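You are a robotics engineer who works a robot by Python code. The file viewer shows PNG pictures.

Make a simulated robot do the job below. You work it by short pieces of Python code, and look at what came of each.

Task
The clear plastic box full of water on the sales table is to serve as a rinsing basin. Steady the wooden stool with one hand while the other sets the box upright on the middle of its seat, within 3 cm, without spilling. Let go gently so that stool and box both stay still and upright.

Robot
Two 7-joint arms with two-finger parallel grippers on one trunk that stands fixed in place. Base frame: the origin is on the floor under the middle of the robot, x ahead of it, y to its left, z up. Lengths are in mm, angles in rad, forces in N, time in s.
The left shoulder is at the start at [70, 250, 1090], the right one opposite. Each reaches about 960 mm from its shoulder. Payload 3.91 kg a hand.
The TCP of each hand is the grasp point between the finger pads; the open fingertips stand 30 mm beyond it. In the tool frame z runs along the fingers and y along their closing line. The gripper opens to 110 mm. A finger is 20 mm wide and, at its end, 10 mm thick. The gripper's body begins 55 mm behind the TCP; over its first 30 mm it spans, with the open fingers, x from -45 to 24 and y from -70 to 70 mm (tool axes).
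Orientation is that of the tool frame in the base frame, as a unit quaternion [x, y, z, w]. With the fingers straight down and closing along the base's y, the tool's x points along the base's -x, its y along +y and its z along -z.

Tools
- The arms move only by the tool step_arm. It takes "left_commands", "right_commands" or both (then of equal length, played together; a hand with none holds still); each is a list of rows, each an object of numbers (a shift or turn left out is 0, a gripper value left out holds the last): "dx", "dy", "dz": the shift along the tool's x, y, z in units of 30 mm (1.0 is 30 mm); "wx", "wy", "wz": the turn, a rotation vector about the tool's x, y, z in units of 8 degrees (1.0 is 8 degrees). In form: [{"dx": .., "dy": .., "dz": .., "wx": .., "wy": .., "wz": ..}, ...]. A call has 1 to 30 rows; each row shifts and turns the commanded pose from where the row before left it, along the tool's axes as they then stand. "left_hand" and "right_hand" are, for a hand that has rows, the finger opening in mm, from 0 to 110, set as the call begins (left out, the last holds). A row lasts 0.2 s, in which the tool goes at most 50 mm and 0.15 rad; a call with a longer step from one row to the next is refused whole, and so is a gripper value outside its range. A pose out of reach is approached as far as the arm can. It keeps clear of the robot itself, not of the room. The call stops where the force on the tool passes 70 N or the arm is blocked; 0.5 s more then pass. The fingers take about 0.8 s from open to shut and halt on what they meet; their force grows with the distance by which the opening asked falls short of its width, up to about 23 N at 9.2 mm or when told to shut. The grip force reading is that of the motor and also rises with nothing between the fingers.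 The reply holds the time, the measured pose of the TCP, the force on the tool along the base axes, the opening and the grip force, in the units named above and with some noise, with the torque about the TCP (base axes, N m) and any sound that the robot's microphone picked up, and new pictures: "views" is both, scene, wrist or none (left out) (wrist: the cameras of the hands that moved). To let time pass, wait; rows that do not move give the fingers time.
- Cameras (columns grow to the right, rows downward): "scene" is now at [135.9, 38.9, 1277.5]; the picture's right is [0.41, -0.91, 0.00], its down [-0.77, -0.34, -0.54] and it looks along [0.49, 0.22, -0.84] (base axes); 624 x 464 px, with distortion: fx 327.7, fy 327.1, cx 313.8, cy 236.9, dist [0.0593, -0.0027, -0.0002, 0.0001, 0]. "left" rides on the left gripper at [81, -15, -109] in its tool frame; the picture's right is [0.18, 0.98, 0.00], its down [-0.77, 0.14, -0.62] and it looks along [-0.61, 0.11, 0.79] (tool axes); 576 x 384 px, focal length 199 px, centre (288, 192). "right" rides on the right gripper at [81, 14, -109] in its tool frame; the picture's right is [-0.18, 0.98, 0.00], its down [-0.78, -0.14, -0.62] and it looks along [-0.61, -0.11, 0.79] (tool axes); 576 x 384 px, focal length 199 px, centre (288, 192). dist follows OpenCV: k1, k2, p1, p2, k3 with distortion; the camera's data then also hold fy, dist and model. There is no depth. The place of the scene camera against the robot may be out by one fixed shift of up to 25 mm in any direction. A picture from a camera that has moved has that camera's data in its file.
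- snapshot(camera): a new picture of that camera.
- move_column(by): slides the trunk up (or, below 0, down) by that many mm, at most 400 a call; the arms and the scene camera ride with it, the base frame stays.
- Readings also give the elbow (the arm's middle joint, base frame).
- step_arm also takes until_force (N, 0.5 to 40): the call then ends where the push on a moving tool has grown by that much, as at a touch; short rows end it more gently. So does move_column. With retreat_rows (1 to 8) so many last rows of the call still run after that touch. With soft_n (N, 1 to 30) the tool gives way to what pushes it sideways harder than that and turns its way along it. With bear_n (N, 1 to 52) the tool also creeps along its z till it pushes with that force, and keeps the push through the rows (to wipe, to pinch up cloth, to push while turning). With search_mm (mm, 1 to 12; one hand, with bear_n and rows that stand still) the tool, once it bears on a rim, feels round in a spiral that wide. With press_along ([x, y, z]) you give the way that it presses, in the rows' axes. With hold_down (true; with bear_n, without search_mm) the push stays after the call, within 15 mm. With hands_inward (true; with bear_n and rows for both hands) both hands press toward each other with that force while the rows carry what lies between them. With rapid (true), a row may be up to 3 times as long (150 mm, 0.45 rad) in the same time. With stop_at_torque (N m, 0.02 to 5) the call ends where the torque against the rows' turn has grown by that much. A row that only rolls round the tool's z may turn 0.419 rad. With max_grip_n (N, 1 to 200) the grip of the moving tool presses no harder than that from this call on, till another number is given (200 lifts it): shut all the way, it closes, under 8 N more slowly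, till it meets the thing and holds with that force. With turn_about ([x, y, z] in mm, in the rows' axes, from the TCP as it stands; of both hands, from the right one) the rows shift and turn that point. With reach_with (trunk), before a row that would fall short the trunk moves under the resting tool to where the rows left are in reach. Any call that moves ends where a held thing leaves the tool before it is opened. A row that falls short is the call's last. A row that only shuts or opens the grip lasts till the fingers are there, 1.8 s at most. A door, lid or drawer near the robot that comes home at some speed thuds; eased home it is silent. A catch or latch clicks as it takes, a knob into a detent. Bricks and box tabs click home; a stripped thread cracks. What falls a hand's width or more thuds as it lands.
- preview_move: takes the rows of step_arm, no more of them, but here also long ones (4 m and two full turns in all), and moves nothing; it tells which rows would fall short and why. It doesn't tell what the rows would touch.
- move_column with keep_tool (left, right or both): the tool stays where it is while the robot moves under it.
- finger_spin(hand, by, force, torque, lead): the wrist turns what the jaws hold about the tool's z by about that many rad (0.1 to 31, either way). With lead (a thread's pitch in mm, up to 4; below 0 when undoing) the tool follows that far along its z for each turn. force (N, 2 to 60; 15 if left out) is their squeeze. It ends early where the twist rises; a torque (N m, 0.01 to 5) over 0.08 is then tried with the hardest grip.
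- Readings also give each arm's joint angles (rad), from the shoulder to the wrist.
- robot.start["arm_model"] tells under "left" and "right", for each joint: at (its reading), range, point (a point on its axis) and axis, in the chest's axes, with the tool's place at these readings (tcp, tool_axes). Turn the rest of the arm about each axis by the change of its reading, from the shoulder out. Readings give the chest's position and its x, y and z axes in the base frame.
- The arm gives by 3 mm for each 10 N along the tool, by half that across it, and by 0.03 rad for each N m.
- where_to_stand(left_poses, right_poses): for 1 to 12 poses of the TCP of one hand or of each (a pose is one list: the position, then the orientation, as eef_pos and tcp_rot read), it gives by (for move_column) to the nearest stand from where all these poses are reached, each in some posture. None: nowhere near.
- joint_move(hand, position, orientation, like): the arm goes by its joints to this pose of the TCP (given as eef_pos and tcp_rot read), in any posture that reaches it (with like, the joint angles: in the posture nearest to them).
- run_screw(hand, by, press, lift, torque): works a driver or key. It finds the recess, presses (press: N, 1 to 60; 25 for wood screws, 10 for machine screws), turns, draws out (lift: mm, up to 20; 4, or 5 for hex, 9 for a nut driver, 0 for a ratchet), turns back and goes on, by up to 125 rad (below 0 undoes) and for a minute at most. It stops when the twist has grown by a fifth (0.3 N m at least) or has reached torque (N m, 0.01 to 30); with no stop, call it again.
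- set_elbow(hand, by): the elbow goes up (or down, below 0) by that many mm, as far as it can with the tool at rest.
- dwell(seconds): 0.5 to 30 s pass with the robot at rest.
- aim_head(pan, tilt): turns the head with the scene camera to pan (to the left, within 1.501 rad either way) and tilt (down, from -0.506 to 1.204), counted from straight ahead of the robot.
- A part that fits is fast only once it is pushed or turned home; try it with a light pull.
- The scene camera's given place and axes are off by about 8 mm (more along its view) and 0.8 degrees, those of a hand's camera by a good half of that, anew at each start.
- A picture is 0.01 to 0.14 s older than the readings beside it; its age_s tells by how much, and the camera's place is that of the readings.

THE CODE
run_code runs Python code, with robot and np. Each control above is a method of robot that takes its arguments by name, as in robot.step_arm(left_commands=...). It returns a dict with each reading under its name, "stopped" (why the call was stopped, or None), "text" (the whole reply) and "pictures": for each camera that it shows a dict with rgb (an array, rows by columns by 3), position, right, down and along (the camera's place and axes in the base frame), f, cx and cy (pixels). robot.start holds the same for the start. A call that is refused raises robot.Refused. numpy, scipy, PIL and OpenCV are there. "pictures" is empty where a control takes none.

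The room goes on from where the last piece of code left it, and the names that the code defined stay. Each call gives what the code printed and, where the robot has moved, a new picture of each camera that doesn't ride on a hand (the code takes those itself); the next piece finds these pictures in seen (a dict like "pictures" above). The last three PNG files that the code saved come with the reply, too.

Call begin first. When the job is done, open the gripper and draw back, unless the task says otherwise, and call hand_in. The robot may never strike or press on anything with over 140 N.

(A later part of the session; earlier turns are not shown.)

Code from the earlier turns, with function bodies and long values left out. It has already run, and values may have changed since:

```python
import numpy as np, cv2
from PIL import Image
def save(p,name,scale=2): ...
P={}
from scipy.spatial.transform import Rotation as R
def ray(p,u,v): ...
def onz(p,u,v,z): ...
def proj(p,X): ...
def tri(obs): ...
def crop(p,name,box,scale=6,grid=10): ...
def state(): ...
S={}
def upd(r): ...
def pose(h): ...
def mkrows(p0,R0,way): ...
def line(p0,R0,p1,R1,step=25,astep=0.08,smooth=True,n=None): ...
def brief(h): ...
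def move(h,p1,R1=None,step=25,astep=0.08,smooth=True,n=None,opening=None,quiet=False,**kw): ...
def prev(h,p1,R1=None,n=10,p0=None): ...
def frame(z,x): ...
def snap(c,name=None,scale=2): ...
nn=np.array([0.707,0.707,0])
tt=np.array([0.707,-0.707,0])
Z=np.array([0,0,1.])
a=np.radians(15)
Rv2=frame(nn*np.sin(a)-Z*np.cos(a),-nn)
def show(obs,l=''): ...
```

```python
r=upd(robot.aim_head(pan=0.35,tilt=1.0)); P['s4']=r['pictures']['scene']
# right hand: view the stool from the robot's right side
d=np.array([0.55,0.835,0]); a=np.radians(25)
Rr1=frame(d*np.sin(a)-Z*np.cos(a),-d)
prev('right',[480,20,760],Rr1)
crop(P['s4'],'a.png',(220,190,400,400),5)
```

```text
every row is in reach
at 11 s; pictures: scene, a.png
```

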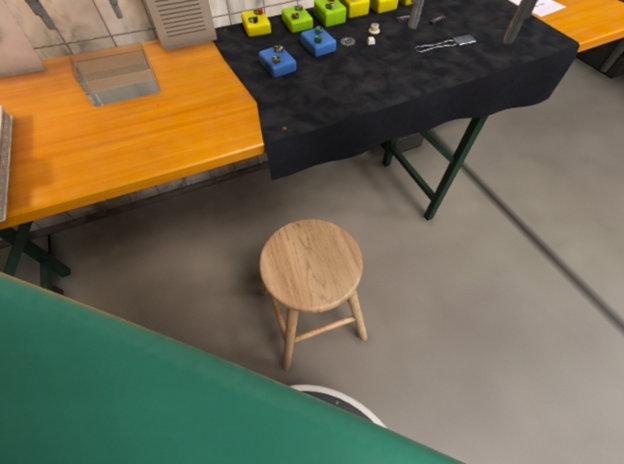

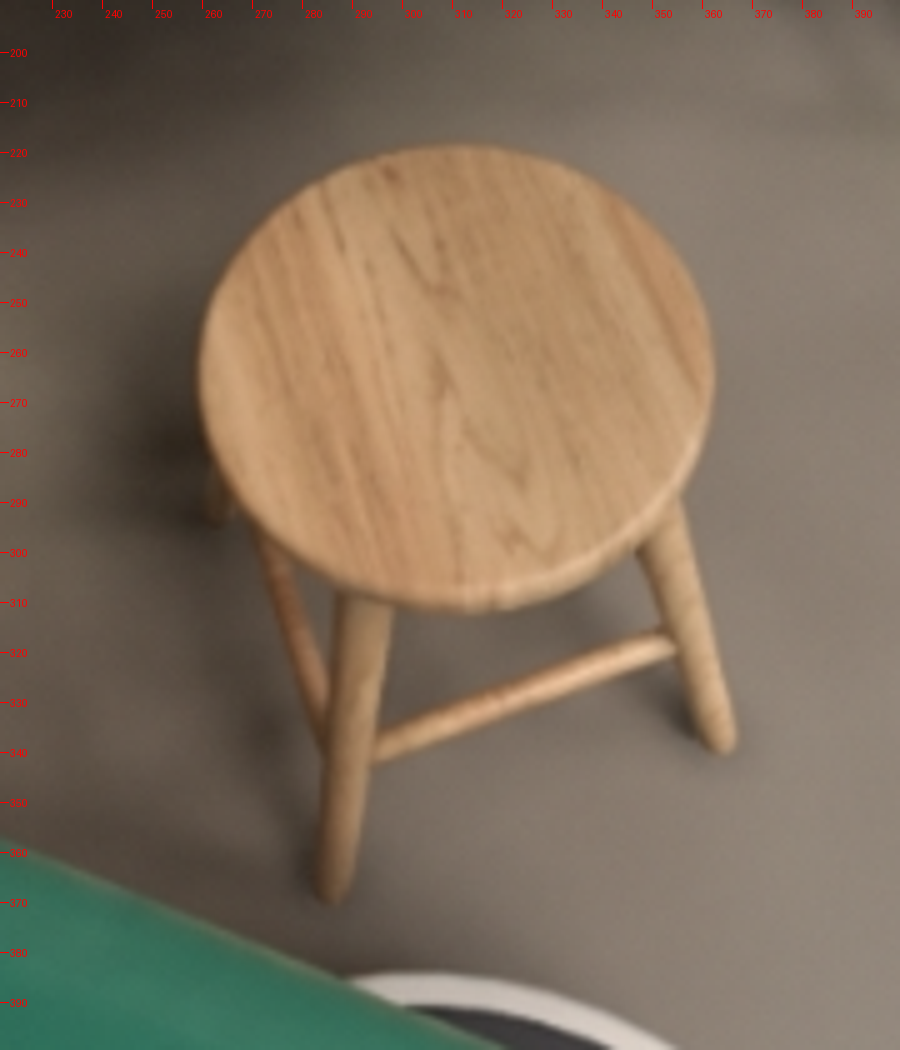

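```python
for uv in [(286.5,369),(363.5,339),(263,293)]:
    print(onz(P['s4'],*uv,5))
move('right',[480,20,780],Rr1,step=35,astep=0.1)
snap('right','r1');
```

```text
[329.52310999 208.46670647   5.        ]
[530.05544306 -26.47261576   5.        ]
[568.10934807 414.42576162   5.        ]
right pos [479.9, 20.6, 781.0] rot [-0.462, 0.86, 0.104, 0.189] F [-0.8, -0.1, -0.2] M [0.0, 0.01, -0.01] open 110.2 gf 0.1 q [1.312, 0.48, -1.677, 2.046, -2.15, 1.124, -2.461] elbow [422.9, -415.4, 995.1] t 14.9 stopped None
at 15 s; pictures: scene, r1.png
```

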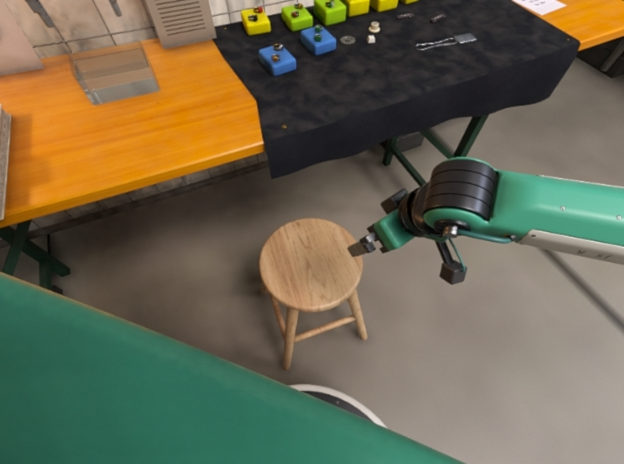

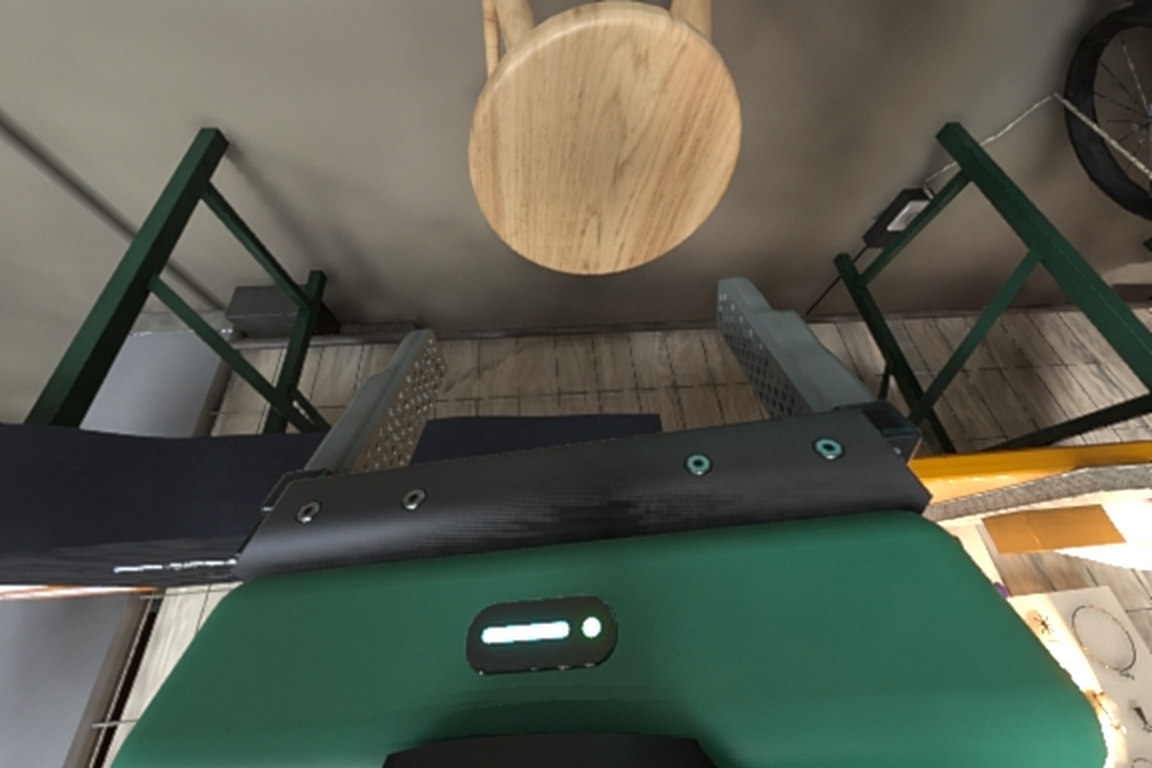

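```python
d=np.array([np.cos(np.radians(45)),np.sin(np.radians(45)),0]); a=np.radians(15)
Rr2=frame(d*np.sin(a)-Z*np.cos(a),-d)
prev('right',[510,140,640],Rr2)
move('right',[510,140,640],Rr2,step=30,astep=0.1)
snap('right','r2');
```

```text
every row is in reach
right pos [512.2, 138.6, 639.9] rot [-0.38, 0.915, 0.049, 0.124] F [-0.4, 0.0, 0.0] M [-0.01, 0.02, 0.02] open 110.2 gf 0.1 q [1.141, 0.058, -1.759, 1.478, -2.19, 1.143, -2.351] elbow [431.0, -254.5, 920.5] t 17.4 stopped None
at 17 s; pictures: scene, r2.png
```

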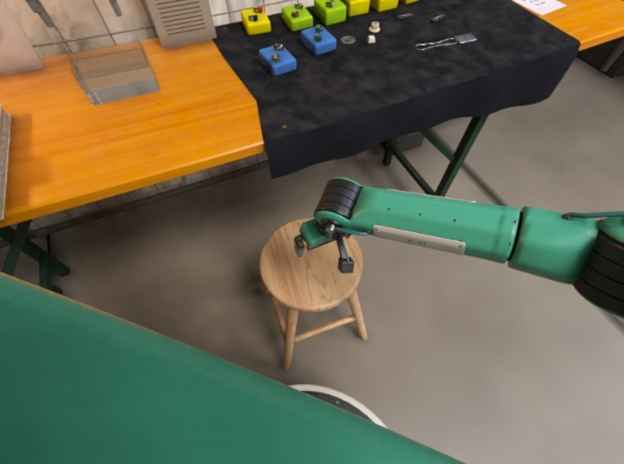

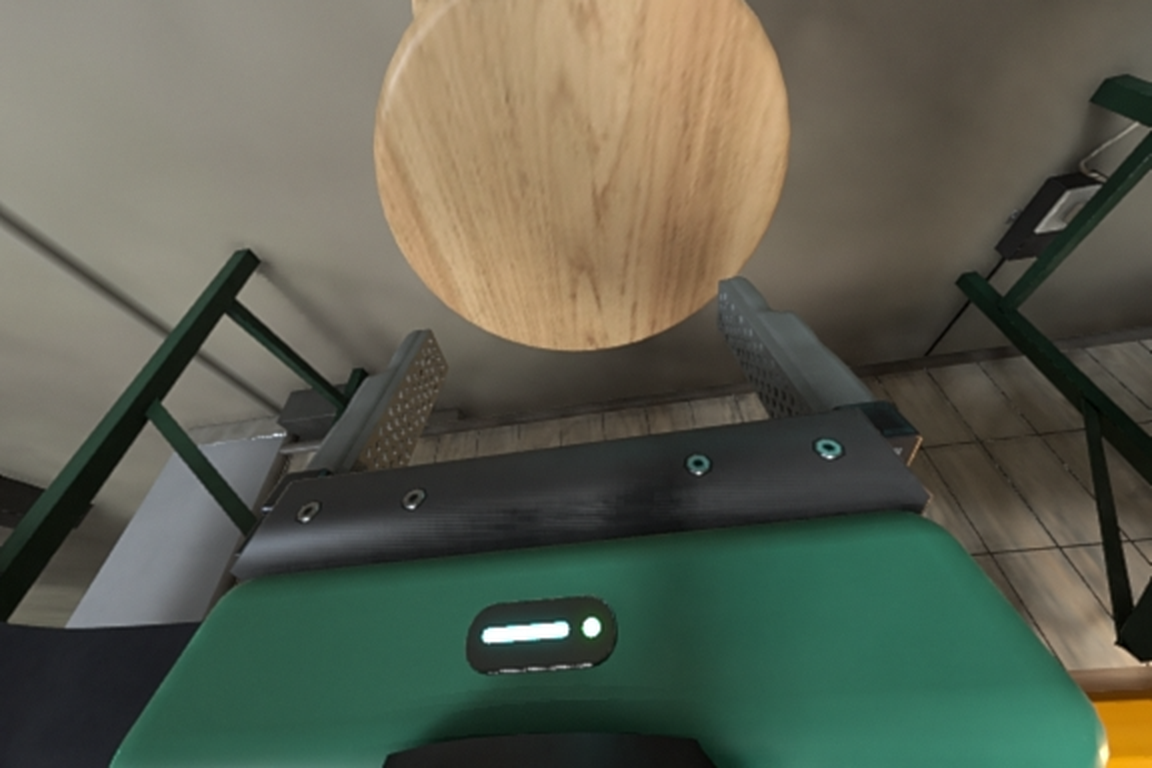

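```python
from scipy.optimize import least_squares
from scipy.ndimage import map_coordinates
def edgepts(p,c,rad,angs,span=14):
    # radial search in the picture round the predicted outline, on a colour measure
    img=p['rgb'].astype(float); m=cv2.GaussianBlur(img[...,0]-img[...,2],(0,0),0.6)
    out=[]; cc=proj(p,c)[0]
    for t in angs:
        q=proj(p,np.array(c)+rad*np.array([np.cos(t),np.sin(t),0]))[0]
        u=(q-cc)/np.linalg.norm(q-cc); s=np.arange(-span,span,0.25)
        pts=q+s[:,None]*u
        if pts[:,0].min()<1 or pts[:,1].min()<1 or pts[:,0].max()>img.shape[1]-2 or pts[:,1].max()>img.shape[0]-2: continue
        v=map_coordinates(m,[pts[:,1],pts[:,0]],order=1); g=-(v[4:]-v[:-4]); i=g.argmax()
        out.append(pts[i+2])
    return np.array(out)
def sil_res(p,pts,x,y,z,rad,th=28,rr=8):
    # distance of each ray from a round-edged disc (signed, mm)
    res=[]
    for u,v in pts:
        o,dv=ray(p,u,v)
        zs=np.linspace(z+2,z-th-2,60); X=o+dv*((zs-o[2])/dv[2])[:,None]
        a=np.hypot(X[:,0]-x,X[:,1]-y)-(rad-rr); b=np.abs(X[:,2]-(z-th/2))-(th/2-rr)
        sd=np.hypot(np.maximum(a,0),np.maximum(b,0))+np.minimum(np.maximum(a,b),0)-rr
        res.append(sd.min())
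    return np.array(res)
angs=np.radians(np.arange(0,360,6))
E={}
for k in ['r1','r2','s4','left','right']:
    E[k]=edgepts(P[k],[545,190,440],140,angs)
def fit(keys,x0=(545,190,450,140)):
    f=lambda x:np.concatenate([sil_res(P[k],E[k],*x) for k in keys])
    s=least_squares(f,x0,loss='cauchy',f_scale=1.5,diff_step=1e-3); print(keys,s.x.round(1),'med',np.median(np.abs(s.fun)).round(2)); return s.x
x=fit(['r1','r2']); fit(['r1','r2','right']); fit(['r1','r2','right','left','s4']); fit(['left','s4'])
ims=[]
for k in ['r1','r2','left']:
    im=P[k]['rgb'].copy()
    for u,v in E[k]: cv2.circle(im,(int(round(u)),int(round(v))),1,(255,0,0),-1)
    ims.append(im[:220])
Image.fromarray(np.vstack(ims)).resize((1152,1320)).save('a.png')
```

```text
['r1', 'r2'] [552.2 184.5 447.7 146.3] med 0.58
['r1', 'r2', 'right'] [549.8 181.7 452.8 144. ] med 0.81
['r1', 'r2', 'right', 'left', 's4'] [550.5 183.3 450.4 144.8] med 1.55
['left', 's4'] [541.8 193.4 466.9 139. ] med 1.68
at 17 s; pictures: a.png
```

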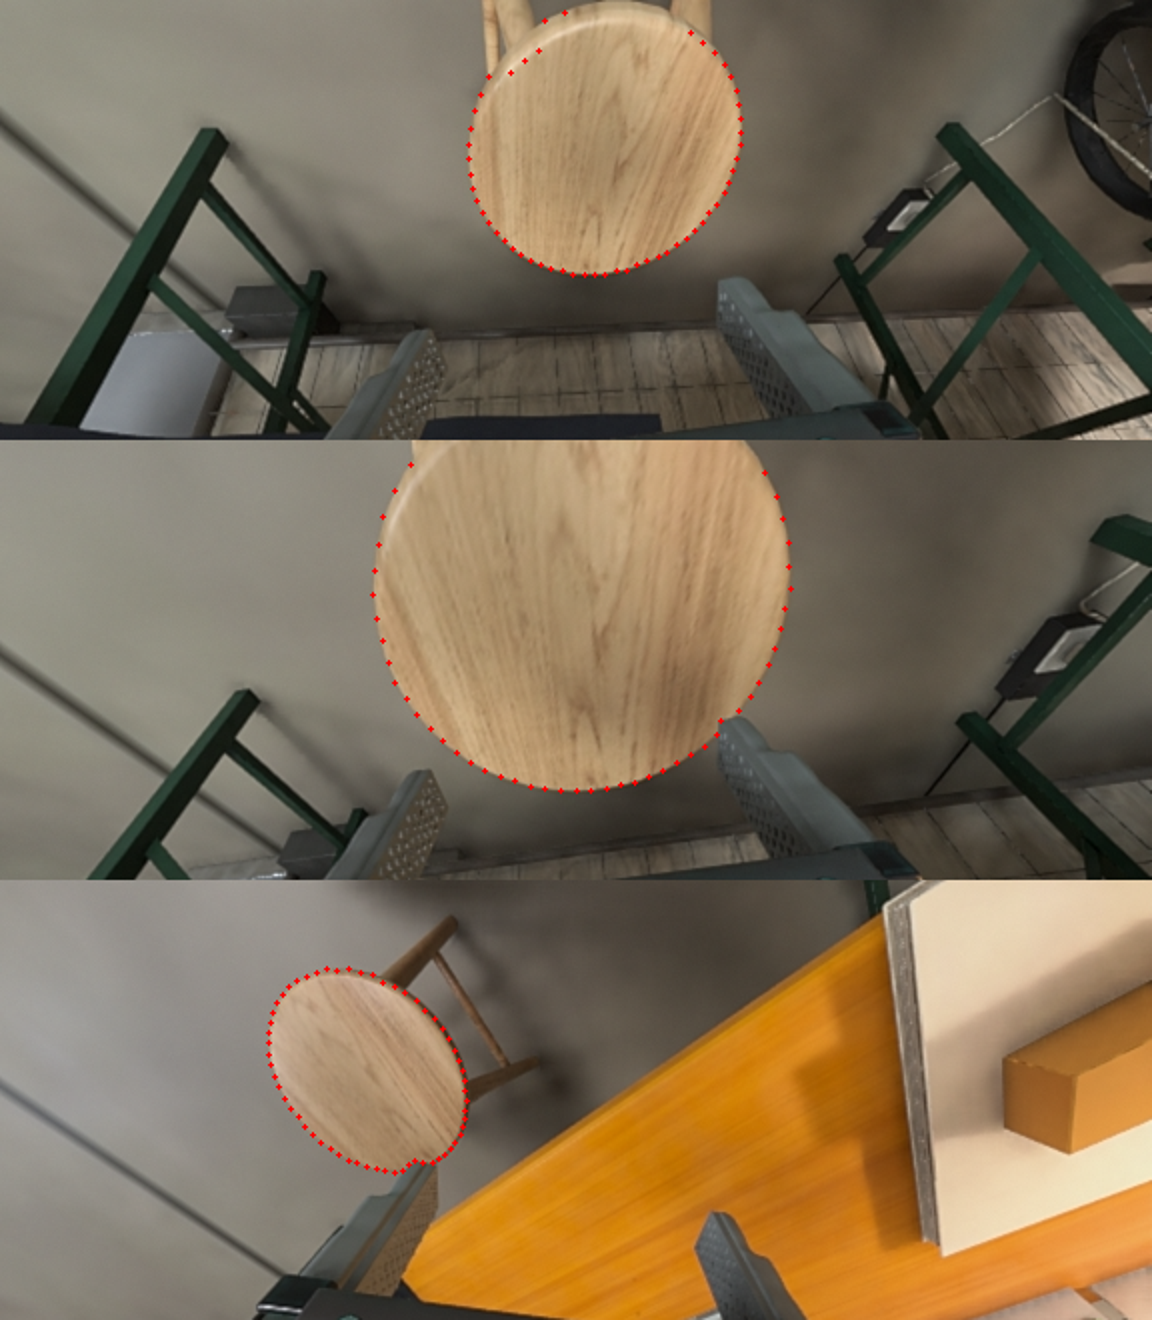

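```python
C=np.array([550,185,450.])
def P7(p,Rm): return list(map(float,p))+list(map(float,Rm.as_quat()))
Rg1=frame(-Z,tt); Rg2=frame(-Z,-tt)
for ang in (40,60,130):
  d=np.array([np.cos(np.radians(ang)),np.sin(np.radians(ang)),0]); side=np.cross(d,Z)
  for sg in (1,-1):
    Rh=frame(d,sg*side)
    g=C-133*d-15*Z
    r=robot.where_to_stand(right_poses=[P7(g,Rh),P7(g-75*d,Rh)])
    print(ang,sg,r['text'])
    prev('right',g-75*d,Rh,n=12)
for Rg in (Rg1,Rg2):
    print(robot.where_to_stand(left_poses=[P7([665,700,820],Rg),P7([665,700,900],Rg),P7([550,185,502],Rg)])['text'])
    prev('left',[665,700,900],Rg)
```

```text
40 1 by: -200.0
right hand would fall short: row 5, 6, 7, 8, 9, 10, 11, 12 (row 5: joint 3, 5 at its end (1 is at the shoulder); short by 4.0 mm and 0.035 rad; another posture of the arm reaches the last pose; with reach_with the robot looks for a place from which the rows are in reach)
40 -1 by: -200.0
every row is in reach
60 1 by: -200.0
right hand would fall short: row 4, 5, 6, 7, 8, 9, 10, 11, 12 (row 4: joint 5 at its end (1 is at the shoulder); short by 8.0 mm and 0.07 rad; another posture of the arm reaches the last pose; with reach_with the robot looks for a place from which the rows are in reach)
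60 -1 by: -200.0
every row is in reach
130 1 by: None
right hand would fall short: row 7, 8, 9, 10, 11, 12 (row 7: joint 5, 7 at its end (1 is at the shoulder); short by 24.0 mm and 0.262 rad; the last pose is in reach with the trunk moved by -450.0 mm; with reach_with the robot looks for a place from which the rows are in reach)
130 -1 by: None
right hand would fall short: row 4, 5, 6, 7, 8, 9, 10, 11, 12 (row 4: joint 7 at its end (1 is at the shoulder); short by 17.0 mm and 0.087 rad; the last pose is in reach with the trunk moved by -500.0 mm; with reach_with the robot looks for a place from which the rows are in reach)
by: None
left hand would fall short: row 10 (row 10: joint 1, 5 at its end (1 is at the shoulder); short by 4.0 mm and 0.087 rad; another posture of the arm reaches the last pose; with reach_with the robot looks for a place from which the rows are in reach)
by: None
left hand would fall short: row 10 (row 10: joint 1, 5 at its end (1 is at the shoulder); short by 3.0 mm and 0.035 rad; another posture of the arm reaches the last pose; with reach_with the robot looks for a place from which the rows are in reach)
at 17 s; pictures: scene
```

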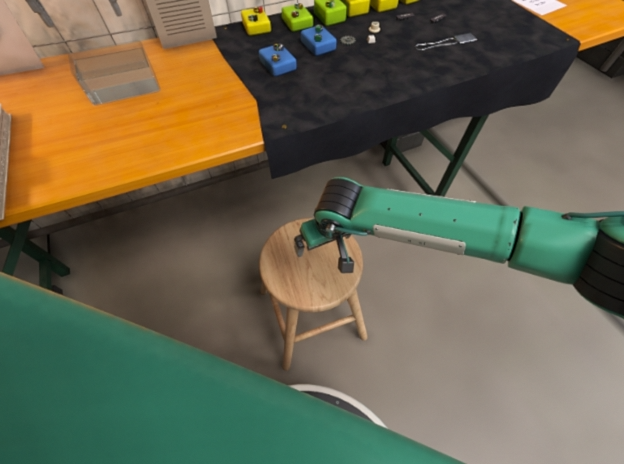

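```python
AM=robot.start['arm_model']
def fk(h,q,chest=None):
    m=AM[h]; Rm=np.eye(3); T=np.zeros(3); pts=[]
    if chest is None: chest=np.array(S['chest position'])
    CA=np.array(S['chest axes']).T
    for i in range(7):
        p=np.array(m['point'][i]); ax=np.array(m['axis'][i]); ax/=np.linalg.norm(ax)
        pts.append(Rm@p+T)
        Ri=R.from_rotvec(ax*(q[i]-m['at'][i])).as_matrix()
        T=Rm@(p-Ri@p)+T; Rm=Rm@Ri
    tcp=Rm@np.array(m['tcp'])+T; Rt=Rm@np.array(m['tool_axes']).T
    return CA@tcp+chest,R.from_matrix(CA@Rt),np.array(pts)@CA.T+chest
for h in('left','right'):
    p,Rm,pts=fk(h,S[h+'_joint angles']); print(p.round(1),S[h+'_eef_pos'],Rm.as_quat().round(3),S[h+'_tcp_rot'],pts[3].round(),S[h+'_elbow'])
print(S['chest position'])
def ik(h,p,Rm,q0,dz=0,elz=None):
    lo,hi=np.array(AM[h]['range']).T; ch=np.array(S['chest position'])+[0,0,dz]
    def f(q):
        a,b,pts=fk(h,q,ch)
        r=[a-p,(Rm.inv()*b).as_rotvec()*200,0.01*(q-q0)]
        if elz is not None: r.append([0.05*(pts[3][2]-elz)])
        return np.concatenate(r)
    s=least_squares(f,np.clip(q0,lo+1e-3,hi-1e-3),bounds=(lo,hi))
    a,b,pts=fk(h,s.x,ch)
    return s.x,np.linalg.norm(s.fun[:6]),pts
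q0=np.array([0.08,1.59,0.16,2.09,1.7,-1.77,0.5])
for dz in (0,-100,-200):
  for Rg,nm in((Rg1,'g1'),(Rg2,'g2')):
    for z in (820,880):
      for e in (0,-60):
        q,err,pts=ik('left',np.array([665,700,z]),Rg,q0,dz,elz=(1090+dz+z+190)/2+e)
        print(dz,nm,z,q.round(2),round(err,1),pts[3].round())
```

```text
[648.  687.2 954.7] [649.1, 689.3, 950.3] [-0.379  0.915  0.048  0.126] [-0.38, 0.915, 0.048, 0.124] [ 255.  584. 1214.] [256.4, 584.8, 1211.3]
[509.7 137.9 642.8] [512.2, 138.6, 639.9] [-0.379  0.915  0.049  0.125] [-0.38, 0.915, 0.049, 0.124] [ 434. -254.  920.] [431.0, -254.5, 920.5]
[5.1, 2.1, 1089.8]
0 g1 820 [ 1.41  0.92 -1.49  0.58  1.56 -1.46  2.01] 0.0 [ 325.  557. 1050.]
0 g1 820 [ 1.15  0.82 -0.59  0.58  0.87 -1.66  1.94] 0.0 [333. 536. 990.]
0 g1 880 [ 1.53  0.95 -1.55  0.62  1.57 -1.54  2.03] 0.0 [ 321.  563. 1080.]
0 g1 880 [ 1.25  0.87 -0.71  0.62  0.94 -1.74  1.97] 0.0 [ 331.  546. 1020.]
0 g2 820 [ 1.41  0.92 -1.49  0.58  1.56 -1.46 -1.13] 0.0 [ 325.  557. 1050.]
0 g2 820 [ 1.15  0.83 -0.6   0.58  0.87 -1.66 -1.2 ] 0.0 [333. 536. 990.]
0 g2 880 [ 1.53  0.95 -1.55  0.63  1.57 -1.54 -1.11] 0.0 [ 321.  564. 1080.]
0 g2 880 [ 1.25  0.87 -0.71  0.63  0.95 -1.74 -1.17] 0.0 [ 331.  547. 1020.]
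-100 g1 820 [ 1.61  0.95 -1.59  0.62  1.58 -1.6   2.03] 0.0 [ 321.  563. 1000.]
-100 g1 820 [ 1.33  0.87 -0.74  0.62  0.95 -1.79  1.97] 0.0 [334. 548. 940.]
-100 g1 880 [-1.15  2.31  0.62  0.58  2.25 -1.49  1.94] 0.1 [ 332.  538. 1088.]
-100 g1 880 [-1.15  2.31  0.63  0.59  2.24 -1.49  1.95] 0.3 [ 332.  538. 1088.]
-100 g2 820 [-1.15  2.41  0.14  0.64  2.72 -1.29 -1.3 ] 0.9 [ 354.  514. 1094.]
-100 g2 820 [-1.15  2.4   0.17  0.64  2.68 -1.29 -1.29] 1.2 [ 351.  517. 1093.]
-100 g2 880 [-1.15  2.31  0.63  0.58  2.24 -1.49 -1.2 ] 0.1 [ 332.  538. 1088.]
-100 g2 880 [-1.15  2.31  0.63  0.59  2.24 -1.49 -1.19] 0.3 [ 331.  538. 1088.]
-200 g1 820 [-1.15  2.31  0.79  0.52  2.11 -1.59  1.94] 0.1 [333. 536. 991.]
-200 g1 820 [-1.15  2.31  0.79  0.52  2.1  -1.59  1.94] 0.2 [333. 536. 991.]
-200 g1 880 [-1.15  2.39  0.87  0.33  2.04 -1.73  1.86] 0.0 [ 353.  512. 1001.]
-200 g1 880 [-1.15  2.39  0.88  0.33  2.03 -1.73  1.86] 0.1 [ 353.  513. 1001.]
-200 g2 820 [-1.15  2.31  0.79  0.52  2.1  -1.59 -1.2 ] 0.1 [333. 536. 991.]
-200 g2 820 [-1.15  2.31  0.8   0.52  2.1  -1.59 -1.2 ] 0.2 [333. 536. 991.]
-200 g2 880 [-1.15  2.39  0.88  0.33  2.03 -1.73 -1.28] 0.0 [ 353.  513. 1001.]
-200 g2 880 [-1.15  2.39  0.89  0.33  2.03 -1.73 -1.27] 0.1 [ 352.  513. 1001.]
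at 17 s; pictures: none, as the robot has not moved
```

```python
d=np.array([np.cos(np.radians(40)),np.sin(np.radians(40)),0]); side=np.cross(d,Z); Rh=frame(d,-side)
g=C-133*d-15*Z
q0=np.array([0.6,0.2,-1.2,1.2,-1.5,1.0,-1.5])
for dz in (0,-100,-200):
  for gg in (g,g-75*d):
    for e in (40,0,-40):
        q,err,pts=ik('right',gg,Rh,q0,dz,elz=(1090+dz+435)/2+e)
        print(dz,q.round(2),round(err,1),pts[3].round(),pts[5].round())
q=np.array([1.53,0.95,-1.55,0.63,1.57,-1.54,-1.11])
for dz in (0,-100):
  for p in ([665,700,860],[600,450,860],[550,185,860],[550,185,700],[550,185,502]):
    q,err,pts=ik('left',np.array(p),Rg2,q,dz,elz=(1090+dz+p[2]+190)/2); print(dz,p,q.round(2),round(err,1),pts[3].round(),round(pts[3]@nn))
```

```text
0 [ 0.66 -0.13 -2.57  0.75 -1.01 -1.3  -1.98] 0.1 [ 299. -188.  767.] [303. -23. 435.]
0 [ 0.64 -0.11 -2.49  0.75 -1.08 -1.27 -1.99] 0.0 [ 295. -196.  762.] [303. -23. 435.]
0 [ 0.42  0.04 -1.78  0.75 -1.76 -0.99 -2.04] 0.0 [ 230. -245.  722.] [303. -23. 435.]
0 [ 0.66 -0.01 -2.57  0.96 -1.06 -1.43 -2.07] 0.1 [ 302. -233.  763.] [245. -71. 435.]
0 [ 0.65 -0.01 -2.56  0.96 -1.07 -1.43 -2.08] 0.0 [ 301. -235.  762.] [245. -71. 435.]
0 [ 0.4   0.18 -1.88  0.96 -1.69 -1.09 -2.15] 0.0 [ 221. -303.  722.] [245. -71. 435.]
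-100 [ 0.93 -0.05 -2.57  1.27 -0.88 -1.43 -2.2 ] 0.0 [ 382. -218.  739.] [303. -23. 435.]
-100 [ 0.84  0.06 -2.35  1.27 -1.06 -1.3  -2.29] 0.0 [ 360. -261.  712.] [303. -23. 435.]
-100 [ 0.66  0.19 -2.02  1.27 -1.32 -1.08 -2.38] 0.0 [ 308. -307.  672.] [303. -23. 435.]
-100 [ 0.89  0.06 -2.57  1.43 -0.98 -1.53 -2.28] 0.1 [ 371. -264.  725.] [245. -71. 435.]
-100 [ 0.84  0.13 -2.46  1.43 -1.08 -1.45 -2.33] 0.0 [ 357. -289.  712.] [245. -71. 435.]
-100 [ 0.64  0.3  -2.09  1.43 -1.36 -1.18 -2.43] 0.0 [ 293. -351.  672.] [245. -71. 435.]
-200 [ 1.12  0.02 -2.49  1.63 -0.82 -1.47 -2.36] 0.0 [ 425. -248.  702.] [303. -23. 435.]
-200 [ 0.99  0.16 -2.28  1.63 -0.97 -1.31 -2.49] 0.0 [ 397. -299.  662.] [303. -23. 435.]
-200 [ 0.84  0.26 -2.06  1.63 -1.11 -1.14 -2.6 ] 0.0 [ 356. -338.  622.] [303. -23. 435.]
-200 [ 1.09  0.09 -2.57  1.77 -0.89 -1.61 -2.42] 0.0 [ 418. -274.  692.] [245. -71. 435.]
-200 [ 0.99  0.22 -2.4   1.77 -1.02 -1.46 -2.52] 0.0 [ 392. -324.  662.] [245. -71. 435.]
-200 [ 0.82  0.36 -2.16  1.77 -1.18 -1.26 -2.63] 0.0 [ 341. -376.  622.] [245. -71. 435.]
0 [665, 700, 860] [ 1.49  0.94 -1.53  0.62  1.56 -1.52 -1.11] 0.0 [ 321.  562. 1070.] 625
0 [600, 450, 860] [ 1.46  1.12 -1.53  1.6   1.52 -1.52 -0.31] 0.0 [ 262.  602. 1070.] 611
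0 [550, 185, 860] [ 1.51  0.76 -1.6   1.89  1.5  -1.52  0.35] 0.0 [ 375.  511. 1070.] 626
0 [550, 185, 700] [ 1.26  0.71 -1.68  1.76  1.27 -1.31  0.32] 0.0 [372. 495. 990.] 613
0 [550, 185, 502] [ 0.99  0.53 -1.75  1.35  1.12 -1.03  0.21] 0.0 [365. 437. 891.] 567
-100 [665, 700, 860] [ 1.7   0.94 -1.63  0.6   1.58 -1.65 -1.12] 0.0 [ 323.  560. 1020.] 624
-100 [600, 450, 860] [ 1.73  1.12 -1.64  1.59  1.64 -1.65 -0.31] 0.0 [ 263.  601. 1020.] 610
-100 [550, 185, 860] [ 1.67  0.76 -1.53  1.88  1.67 -1.65  0.34] 0.0 [ 375.  510. 1020.] 625
-100 [550, 185, 700] [ 1.41  0.75 -1.63  1.86  1.41 -1.44  0.34] 0.0 [374. 507. 940.] 623
-100 [550, 185, 502] [ 1.12  0.64 -1.72  1.59  1.17 -1.18  0.28] 0.0 [369. 472. 841.] 595
at 17 s; pictures: none, as the robot has not moved
```

```python
move('right',[400,-20,720],step=35)
move('left',[520,480,1060],frame(-Z,-nn),step=35)
q,err,pts=ik('left',np.array([520,480,1060]),Rg2,np.array([1.7,1.1,-1.6,1.6,1.6,-1.7,-0.3]),0,elz=1160); print(q.round(2),err,pts[3])
r=upd(robot.joint_move(hand='left',position=[520,480,1060],orientation=list(Rg2.as_quat()),like=list(map(float,q)))); print(r['text'])
```

```text
right pos [398.9, -19.8, 719.4] rot [-0.38, 0.915, 0.049, 0.124] F [0.3, -0.3, 0.5] M [-0.01, -0.04, 0.0] open 110.2 gf 0.1 q [1.201, 0.489, -1.775, 2.173, -2.29, 1.312, -2.138] elbow [408.7, -420.0, 958.9] t 19.7 stopped None
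left pos [520.2, 480.1, 1060.6] rot [-0.383, 0.924, 0.002, -0.003] F [-0.3, 1.0, 0.1] M [-0.01, 0.02, -0.02] open 110.0 gf 0.0 q [-0.414, 2.079, 0.473, 1.735, 2.028, -1.51, 1.155] elbow [167.1, 595.1, 1270.9] t 22.8 stopped None
[ 2.12  1.26 -1.83  1.73  1.77 -1.81 -0.32] 4.5147613303756275e-07 [ 191.13233923  625.21688999 1159.99975495]
time: 28.8
left_eef_pos: [520.0, 479.9, 1061.0]
left_tcp_rot: [0.381, 0.924, -0.001, 0.0]
left_wrist_force: [-0.4, 0.5, 0.0]
left_moment: [-0.01, 0.03, 0.01]
left_opening: 110.0
left_grip_force: 0.0
left_joint angles: [2.018, 1.276, -1.691, 1.742, 1.752, -1.85, -0.298]
left_elbow: [193.4, 626.6, 1146.5]
right_eef_pos: [399.1, -19.7, 719.4]
right_tcp_rot: [-0.38, 0.915, 0.049, 0.124]
right_wrist_force: [-0.5, -0.4, -0.1]
right_moment: [-0.01, 0.0, 0.01]
right_opening: 110.2
right_grip_force: 0.0
right_joint angles: [1.201, 0.487, -1.773, 2.173, -2.288, 1.312, -2.138]
right_elbow: [406.5, -420.6, 955.0]
trunk travel left (down, up): [-525.0, 415.0]
chest position: [3.1, 2.1, 1088.9]
chest axes: [[1.0, 0.0, -0.0033], [0.0, 1.0, -0.0014], [0.0033, 0.0014, 1.0]]
head pan, tilt: [0.351, 1.0]
at 29 s; pictures: scene
```

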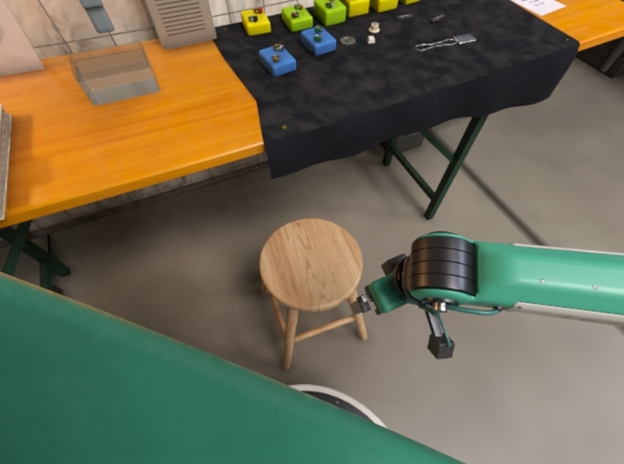

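```python
r=upd(robot.move_column(by=-100)); brief('left'); brief('right'); print(S['chest position'])
pre=g-80*d
prev('right',pre+[0,0,110],Rh,n=15)
print(pre)
prev('left',[665,700,900],Rg2)
```

```text
left pos [518.1, 480.2, 961.6] rot [0.381, 0.924, 0.0, 0.001] F [0.6, 0.6, 0.1] M [-0.01, -0.02, 0.01] open 110.0 gf 0.1 q [2.051, 1.276, -1.731, 1.745, 1.759, -1.838, -0.298] elbow [193.0, 623.5, 1048.9] t 30.6 stopped None
right pos [398.5, -19.8, 620.9] rot [-0.38, 0.915, 0.049, 0.124] F [-0.8, 0.0, -1.0] M [-0.03, 0.03, 0.01] open 110.2 gf 0.1 q [1.203, 0.485, -1.777, 2.171, -2.288, 1.311, -2.138] elbow [410.1, -421.3, 857.8] t 30.6 stopped None
[2.3, 1.8, 990.6]
every row is in reach
[386.83253362  48.08623914 435.        ]
every row is in reach
at 31 s; pictures: scene
```

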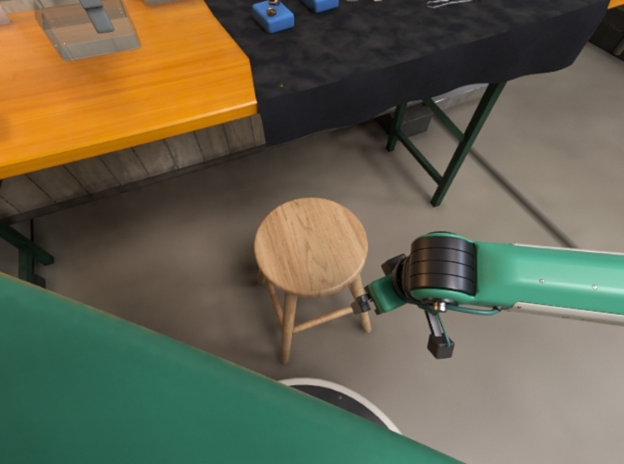

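```python
move('right',pre+[0,0,140],Rh,step=30,astep=0.1)
snap('right','r3'); prev('right',pre,Rh)
```

```text
right pos [386.4, 48.5, 574.8] rot [0.299, 0.641, 0.64, 0.299] F [-0.6, 0.0, 0.2] M [-0.02, 0.02, -0.01] open 110.2 gf 0.1 q [-0.309, 0.209, -0.702, 1.899, -2.569, -0.052, -2.189] elbow [-34.3, -318.6, 610.3] t 37.8 stopped None
every row is in reach
at 38 s; pictures: scene, r3.png
```

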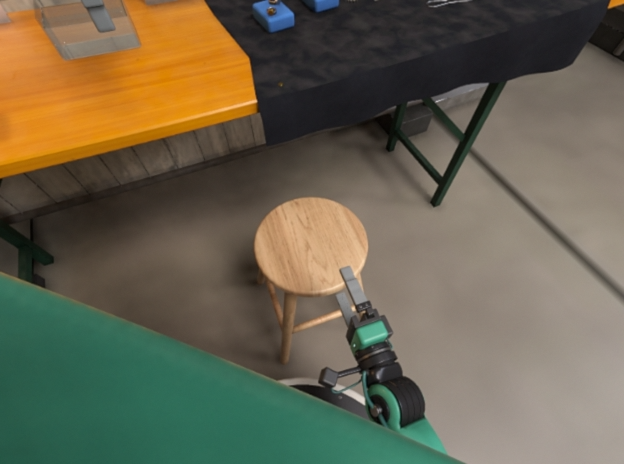

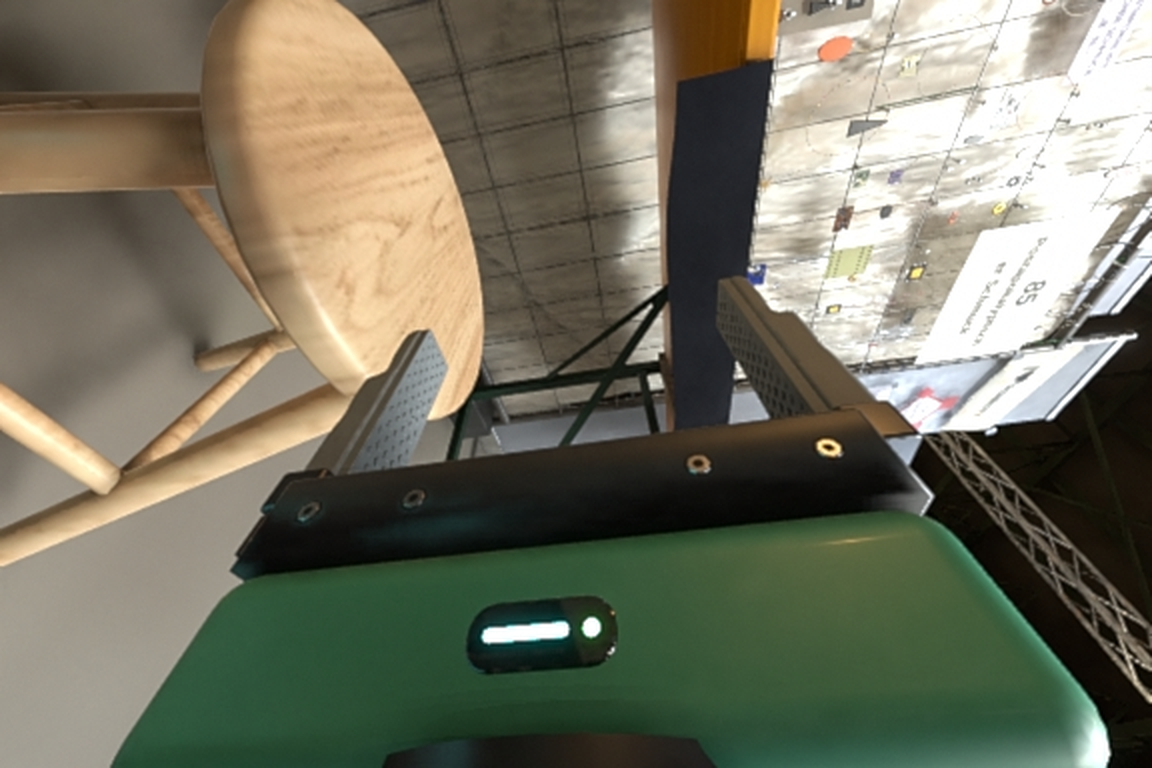

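```python
move('right',pre,Rh,step=25)
p=snap('right','r4')
im=p['rgb'].copy()
for z,col in((450,(255,0,0)),(420,(0,0,255))):
    for t in np.radians(np.arange(0,360,4)):
        u,v=proj(p,[550+145*np.cos(t),185+145*np.sin(t),z])[0]
        cv2.circle(im,(int(round(u)),int(round(v))),0,col,-1)
Image.fromarray(im[:260,150:420]).resize((1080,1040),Image.BICUBIC).save('a.png')
```

```text
right pos [386.2, 48.2, 434.6] rot [0.299, 0.64, 0.641, 0.299] F [-0.1, -0.2, -0.4] M [0.02, 0.0, 0.0] open 110.2 gf 0.0 q [-0.087, 0.278, -0.969, 1.435, -2.473, -0.489, -2.096] elbow [45.0, -344.8, 600.4] t 39.9 stopped None
at 40 s; pictures: scene, r4.png, a.png
```

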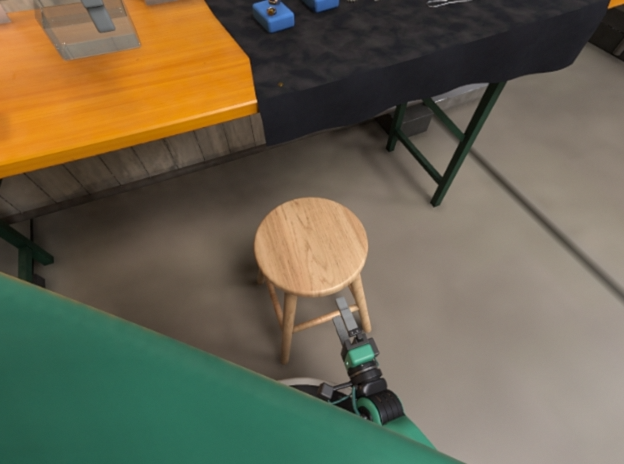

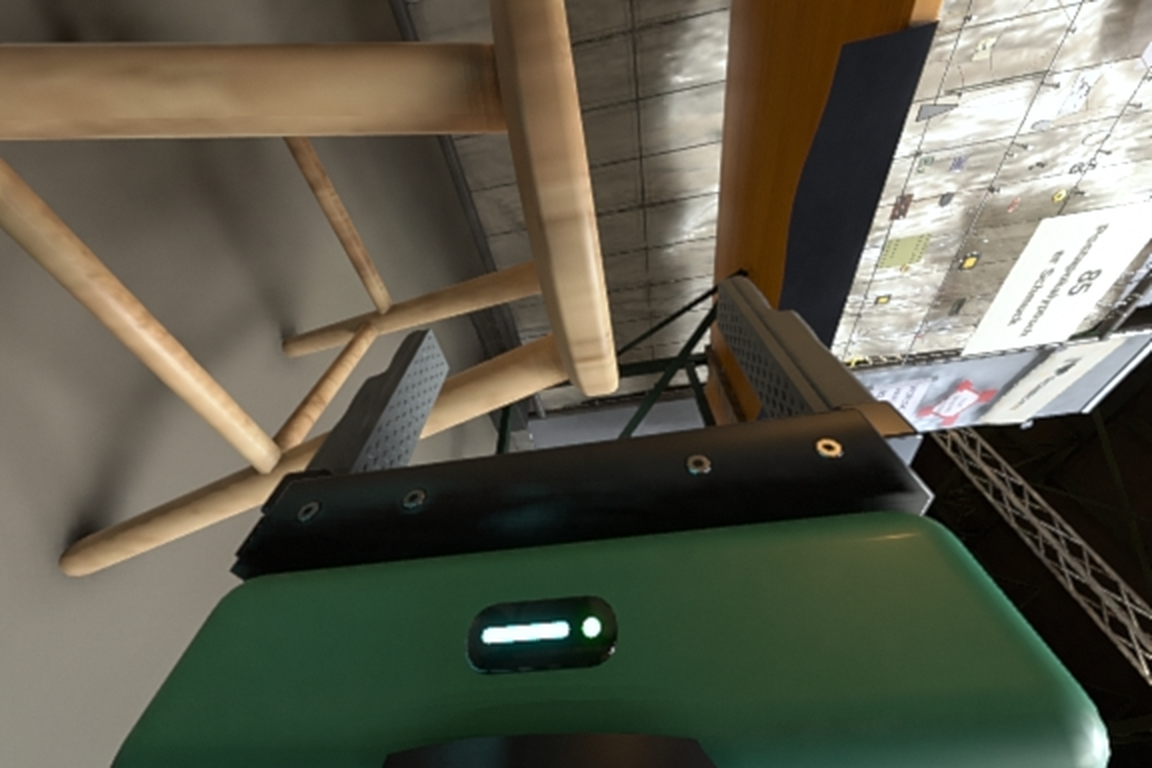

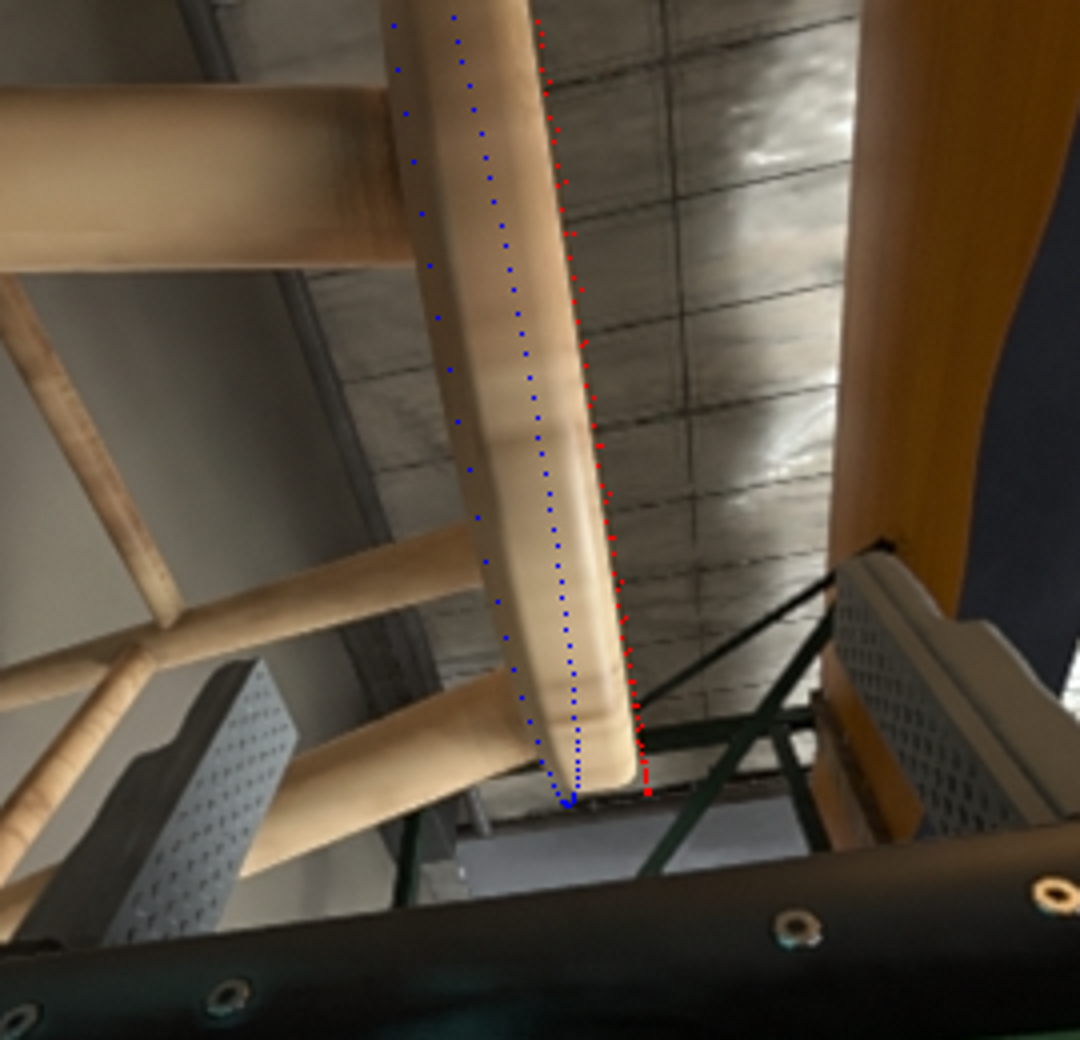

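```python
g[2]=433
move('right',g,Rh,step=12,until_force=6)
snap('right','r5')
r=upd(robot.step_arm(right_commands=[{}]*5,right_hand=56)); brief('right')
move('right',g-[0,0,20],Rh,n=20,smooth=False,until_force=2.0)
upd(robot.dwell(seconds=1)); brief('right')
snap('right','r6');
```

```text
right pos [448.6, 99.7, 433.1] rot [0.299, 0.64, 0.641, 0.299] F [0.1, 0.2, -0.1] M [0.01, 0.04, 0.02] open 110.2 gf 0.1 q [0.058, 0.15, -0.997, 1.271, -2.421, -0.463, -2.103] elbow [103.8, -292.8, 594.0] t 43.9 stopped None
right pos [449.6, 101.0, 433.9] rot [0.299, 0.642, 0.64, 0.3] F [-0.1, -0.5, 0.2] M [0.02, -0.01, 0.02] open 56.0 gf 0.1 q [0.056, 0.147, -0.993, 1.271, -2.421, -0.457, -2.108] elbow [103.0, -291.2, 593.1] t 46.1 stopped None
STOP stopped in row 14 (right hand): the force on the tool changed by as much as was asked; the commanded pose now lies on the row's line, as far along as the tool got
right pos [447.2, 98.9, 422.2] rot [0.299, 0.642, 0.64, 0.3] F [-0.8, 0.0, 0.8] M [-0.01, 0.04, 0.02] open 56.1 gf 0.1 q [0.072, 0.143, -1.016, 1.223, -2.426, -0.496, -2.082] elbow [108.2, -291.8, 595.9] t 49.5 stopped stopped in row 14 (right hand): the force on the tool changed by as much as was asked; the commanded pose now lies on the row's line, as far along as the tool got
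right pos [447.0, 99.1, 422.2] rot [0.299, 0.642, 0.64, 0.3] F [-0.5, 0.1, 0.3] M [0.0, 0.0, 0.01] open 56.0 gf 0.0 q [0.072, 0.143, -1.016, 1.225, -2.426, -0.494, -2.082] elbow [108.2, -291.8, 595.9] t 50.5 stopped None
at 50 s; pictures: scene, r5.png, r6.png
```

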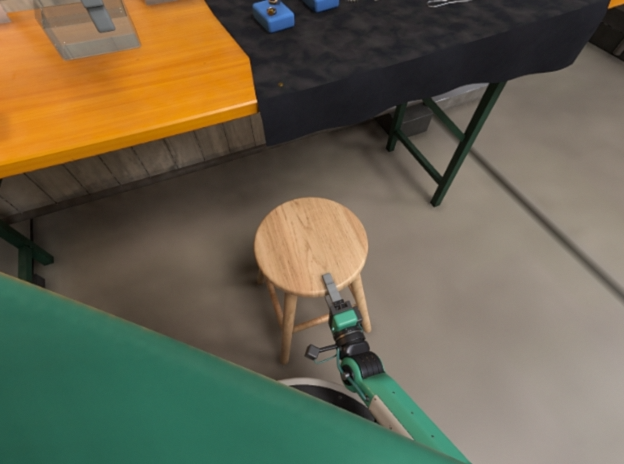

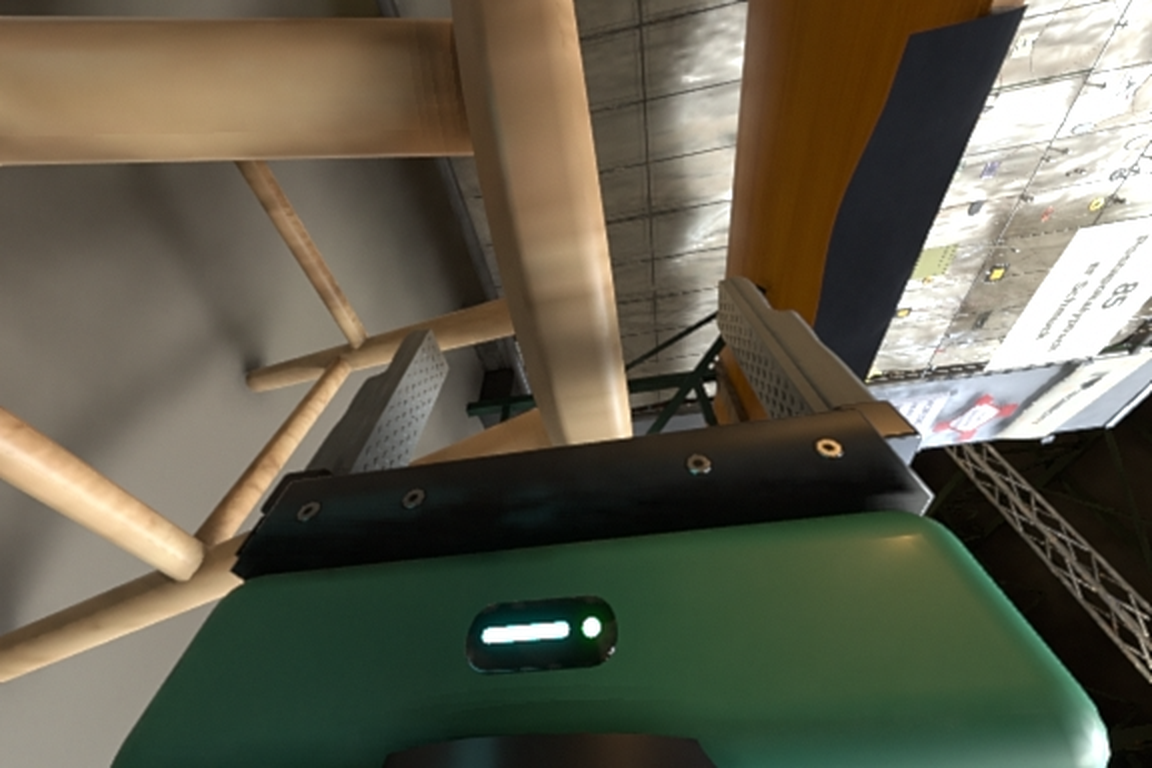

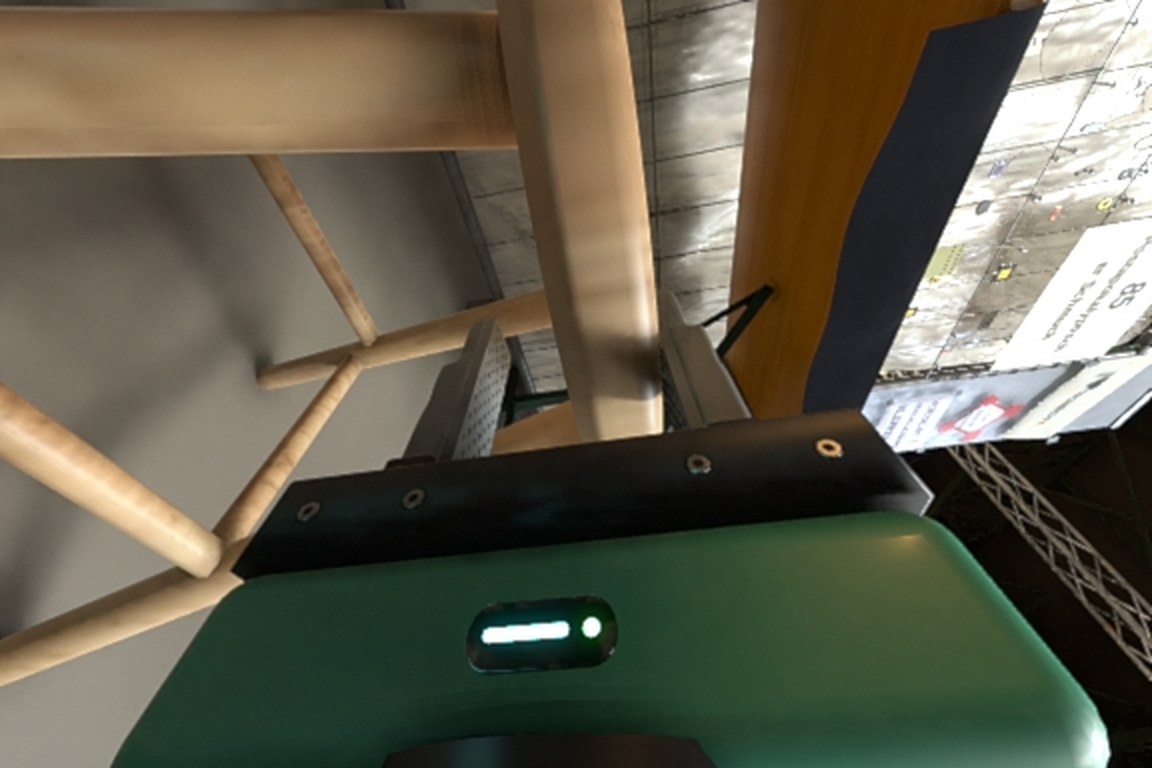

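```python
p0,_=pose('right')
move('right',p0+[0,0,12],n=5,quiet=True)
r=upd(robot.step_arm(right_commands=[{}]*4,right_hand=40)); brief('right')
r=upd(robot.step_arm(right_commands=[{}]*8,right_hand=0,max_grip_n=5)); brief('right')
upd(robot.dwell(seconds=1)); brief('right')
snap('right','r7');
```

```text
right pos [448.1, 98.6, 433.3] rot [0.301, 0.639, 0.641, 0.298] F [-0.5, -0.5, 1.2] M [0.0, 0.0, -0.01] open 39.5 gf 0.0 q [0.058, 0.15, -0.998, 1.272, -2.416, -0.461, -2.101] elbow [101.1, -294.0, 593.5] t 52.9 stopped None
right pos [448.0, 98.7, 433.7] rot [0.3, 0.64, 0.641, 0.298] F [-0.4, -2.3, -0.3] M [-0.07, 0.01, 0.05] open 31.1 gf 6.2 q [0.056, 0.15, -0.998, 1.274, -2.417, -0.463, -2.105] elbow [101.1, -294.0, 593.5] t 55.3 stopped None
right pos [448.0, 98.7, 433.7] rot [0.3, 0.64, 0.641, 0.298] F [-1.1, -1.4, -0.3] M [-0.05, -0.03, 0.02] open 31.1 gf 7.0 q [0.056, 0.15, -0.998, 1.274, -2.417, -0.463, -2.105] elbow [101.1, -294.0, 593.5] t 56.3 stopped None
at 56 s; pictures: scene, r7.png
```

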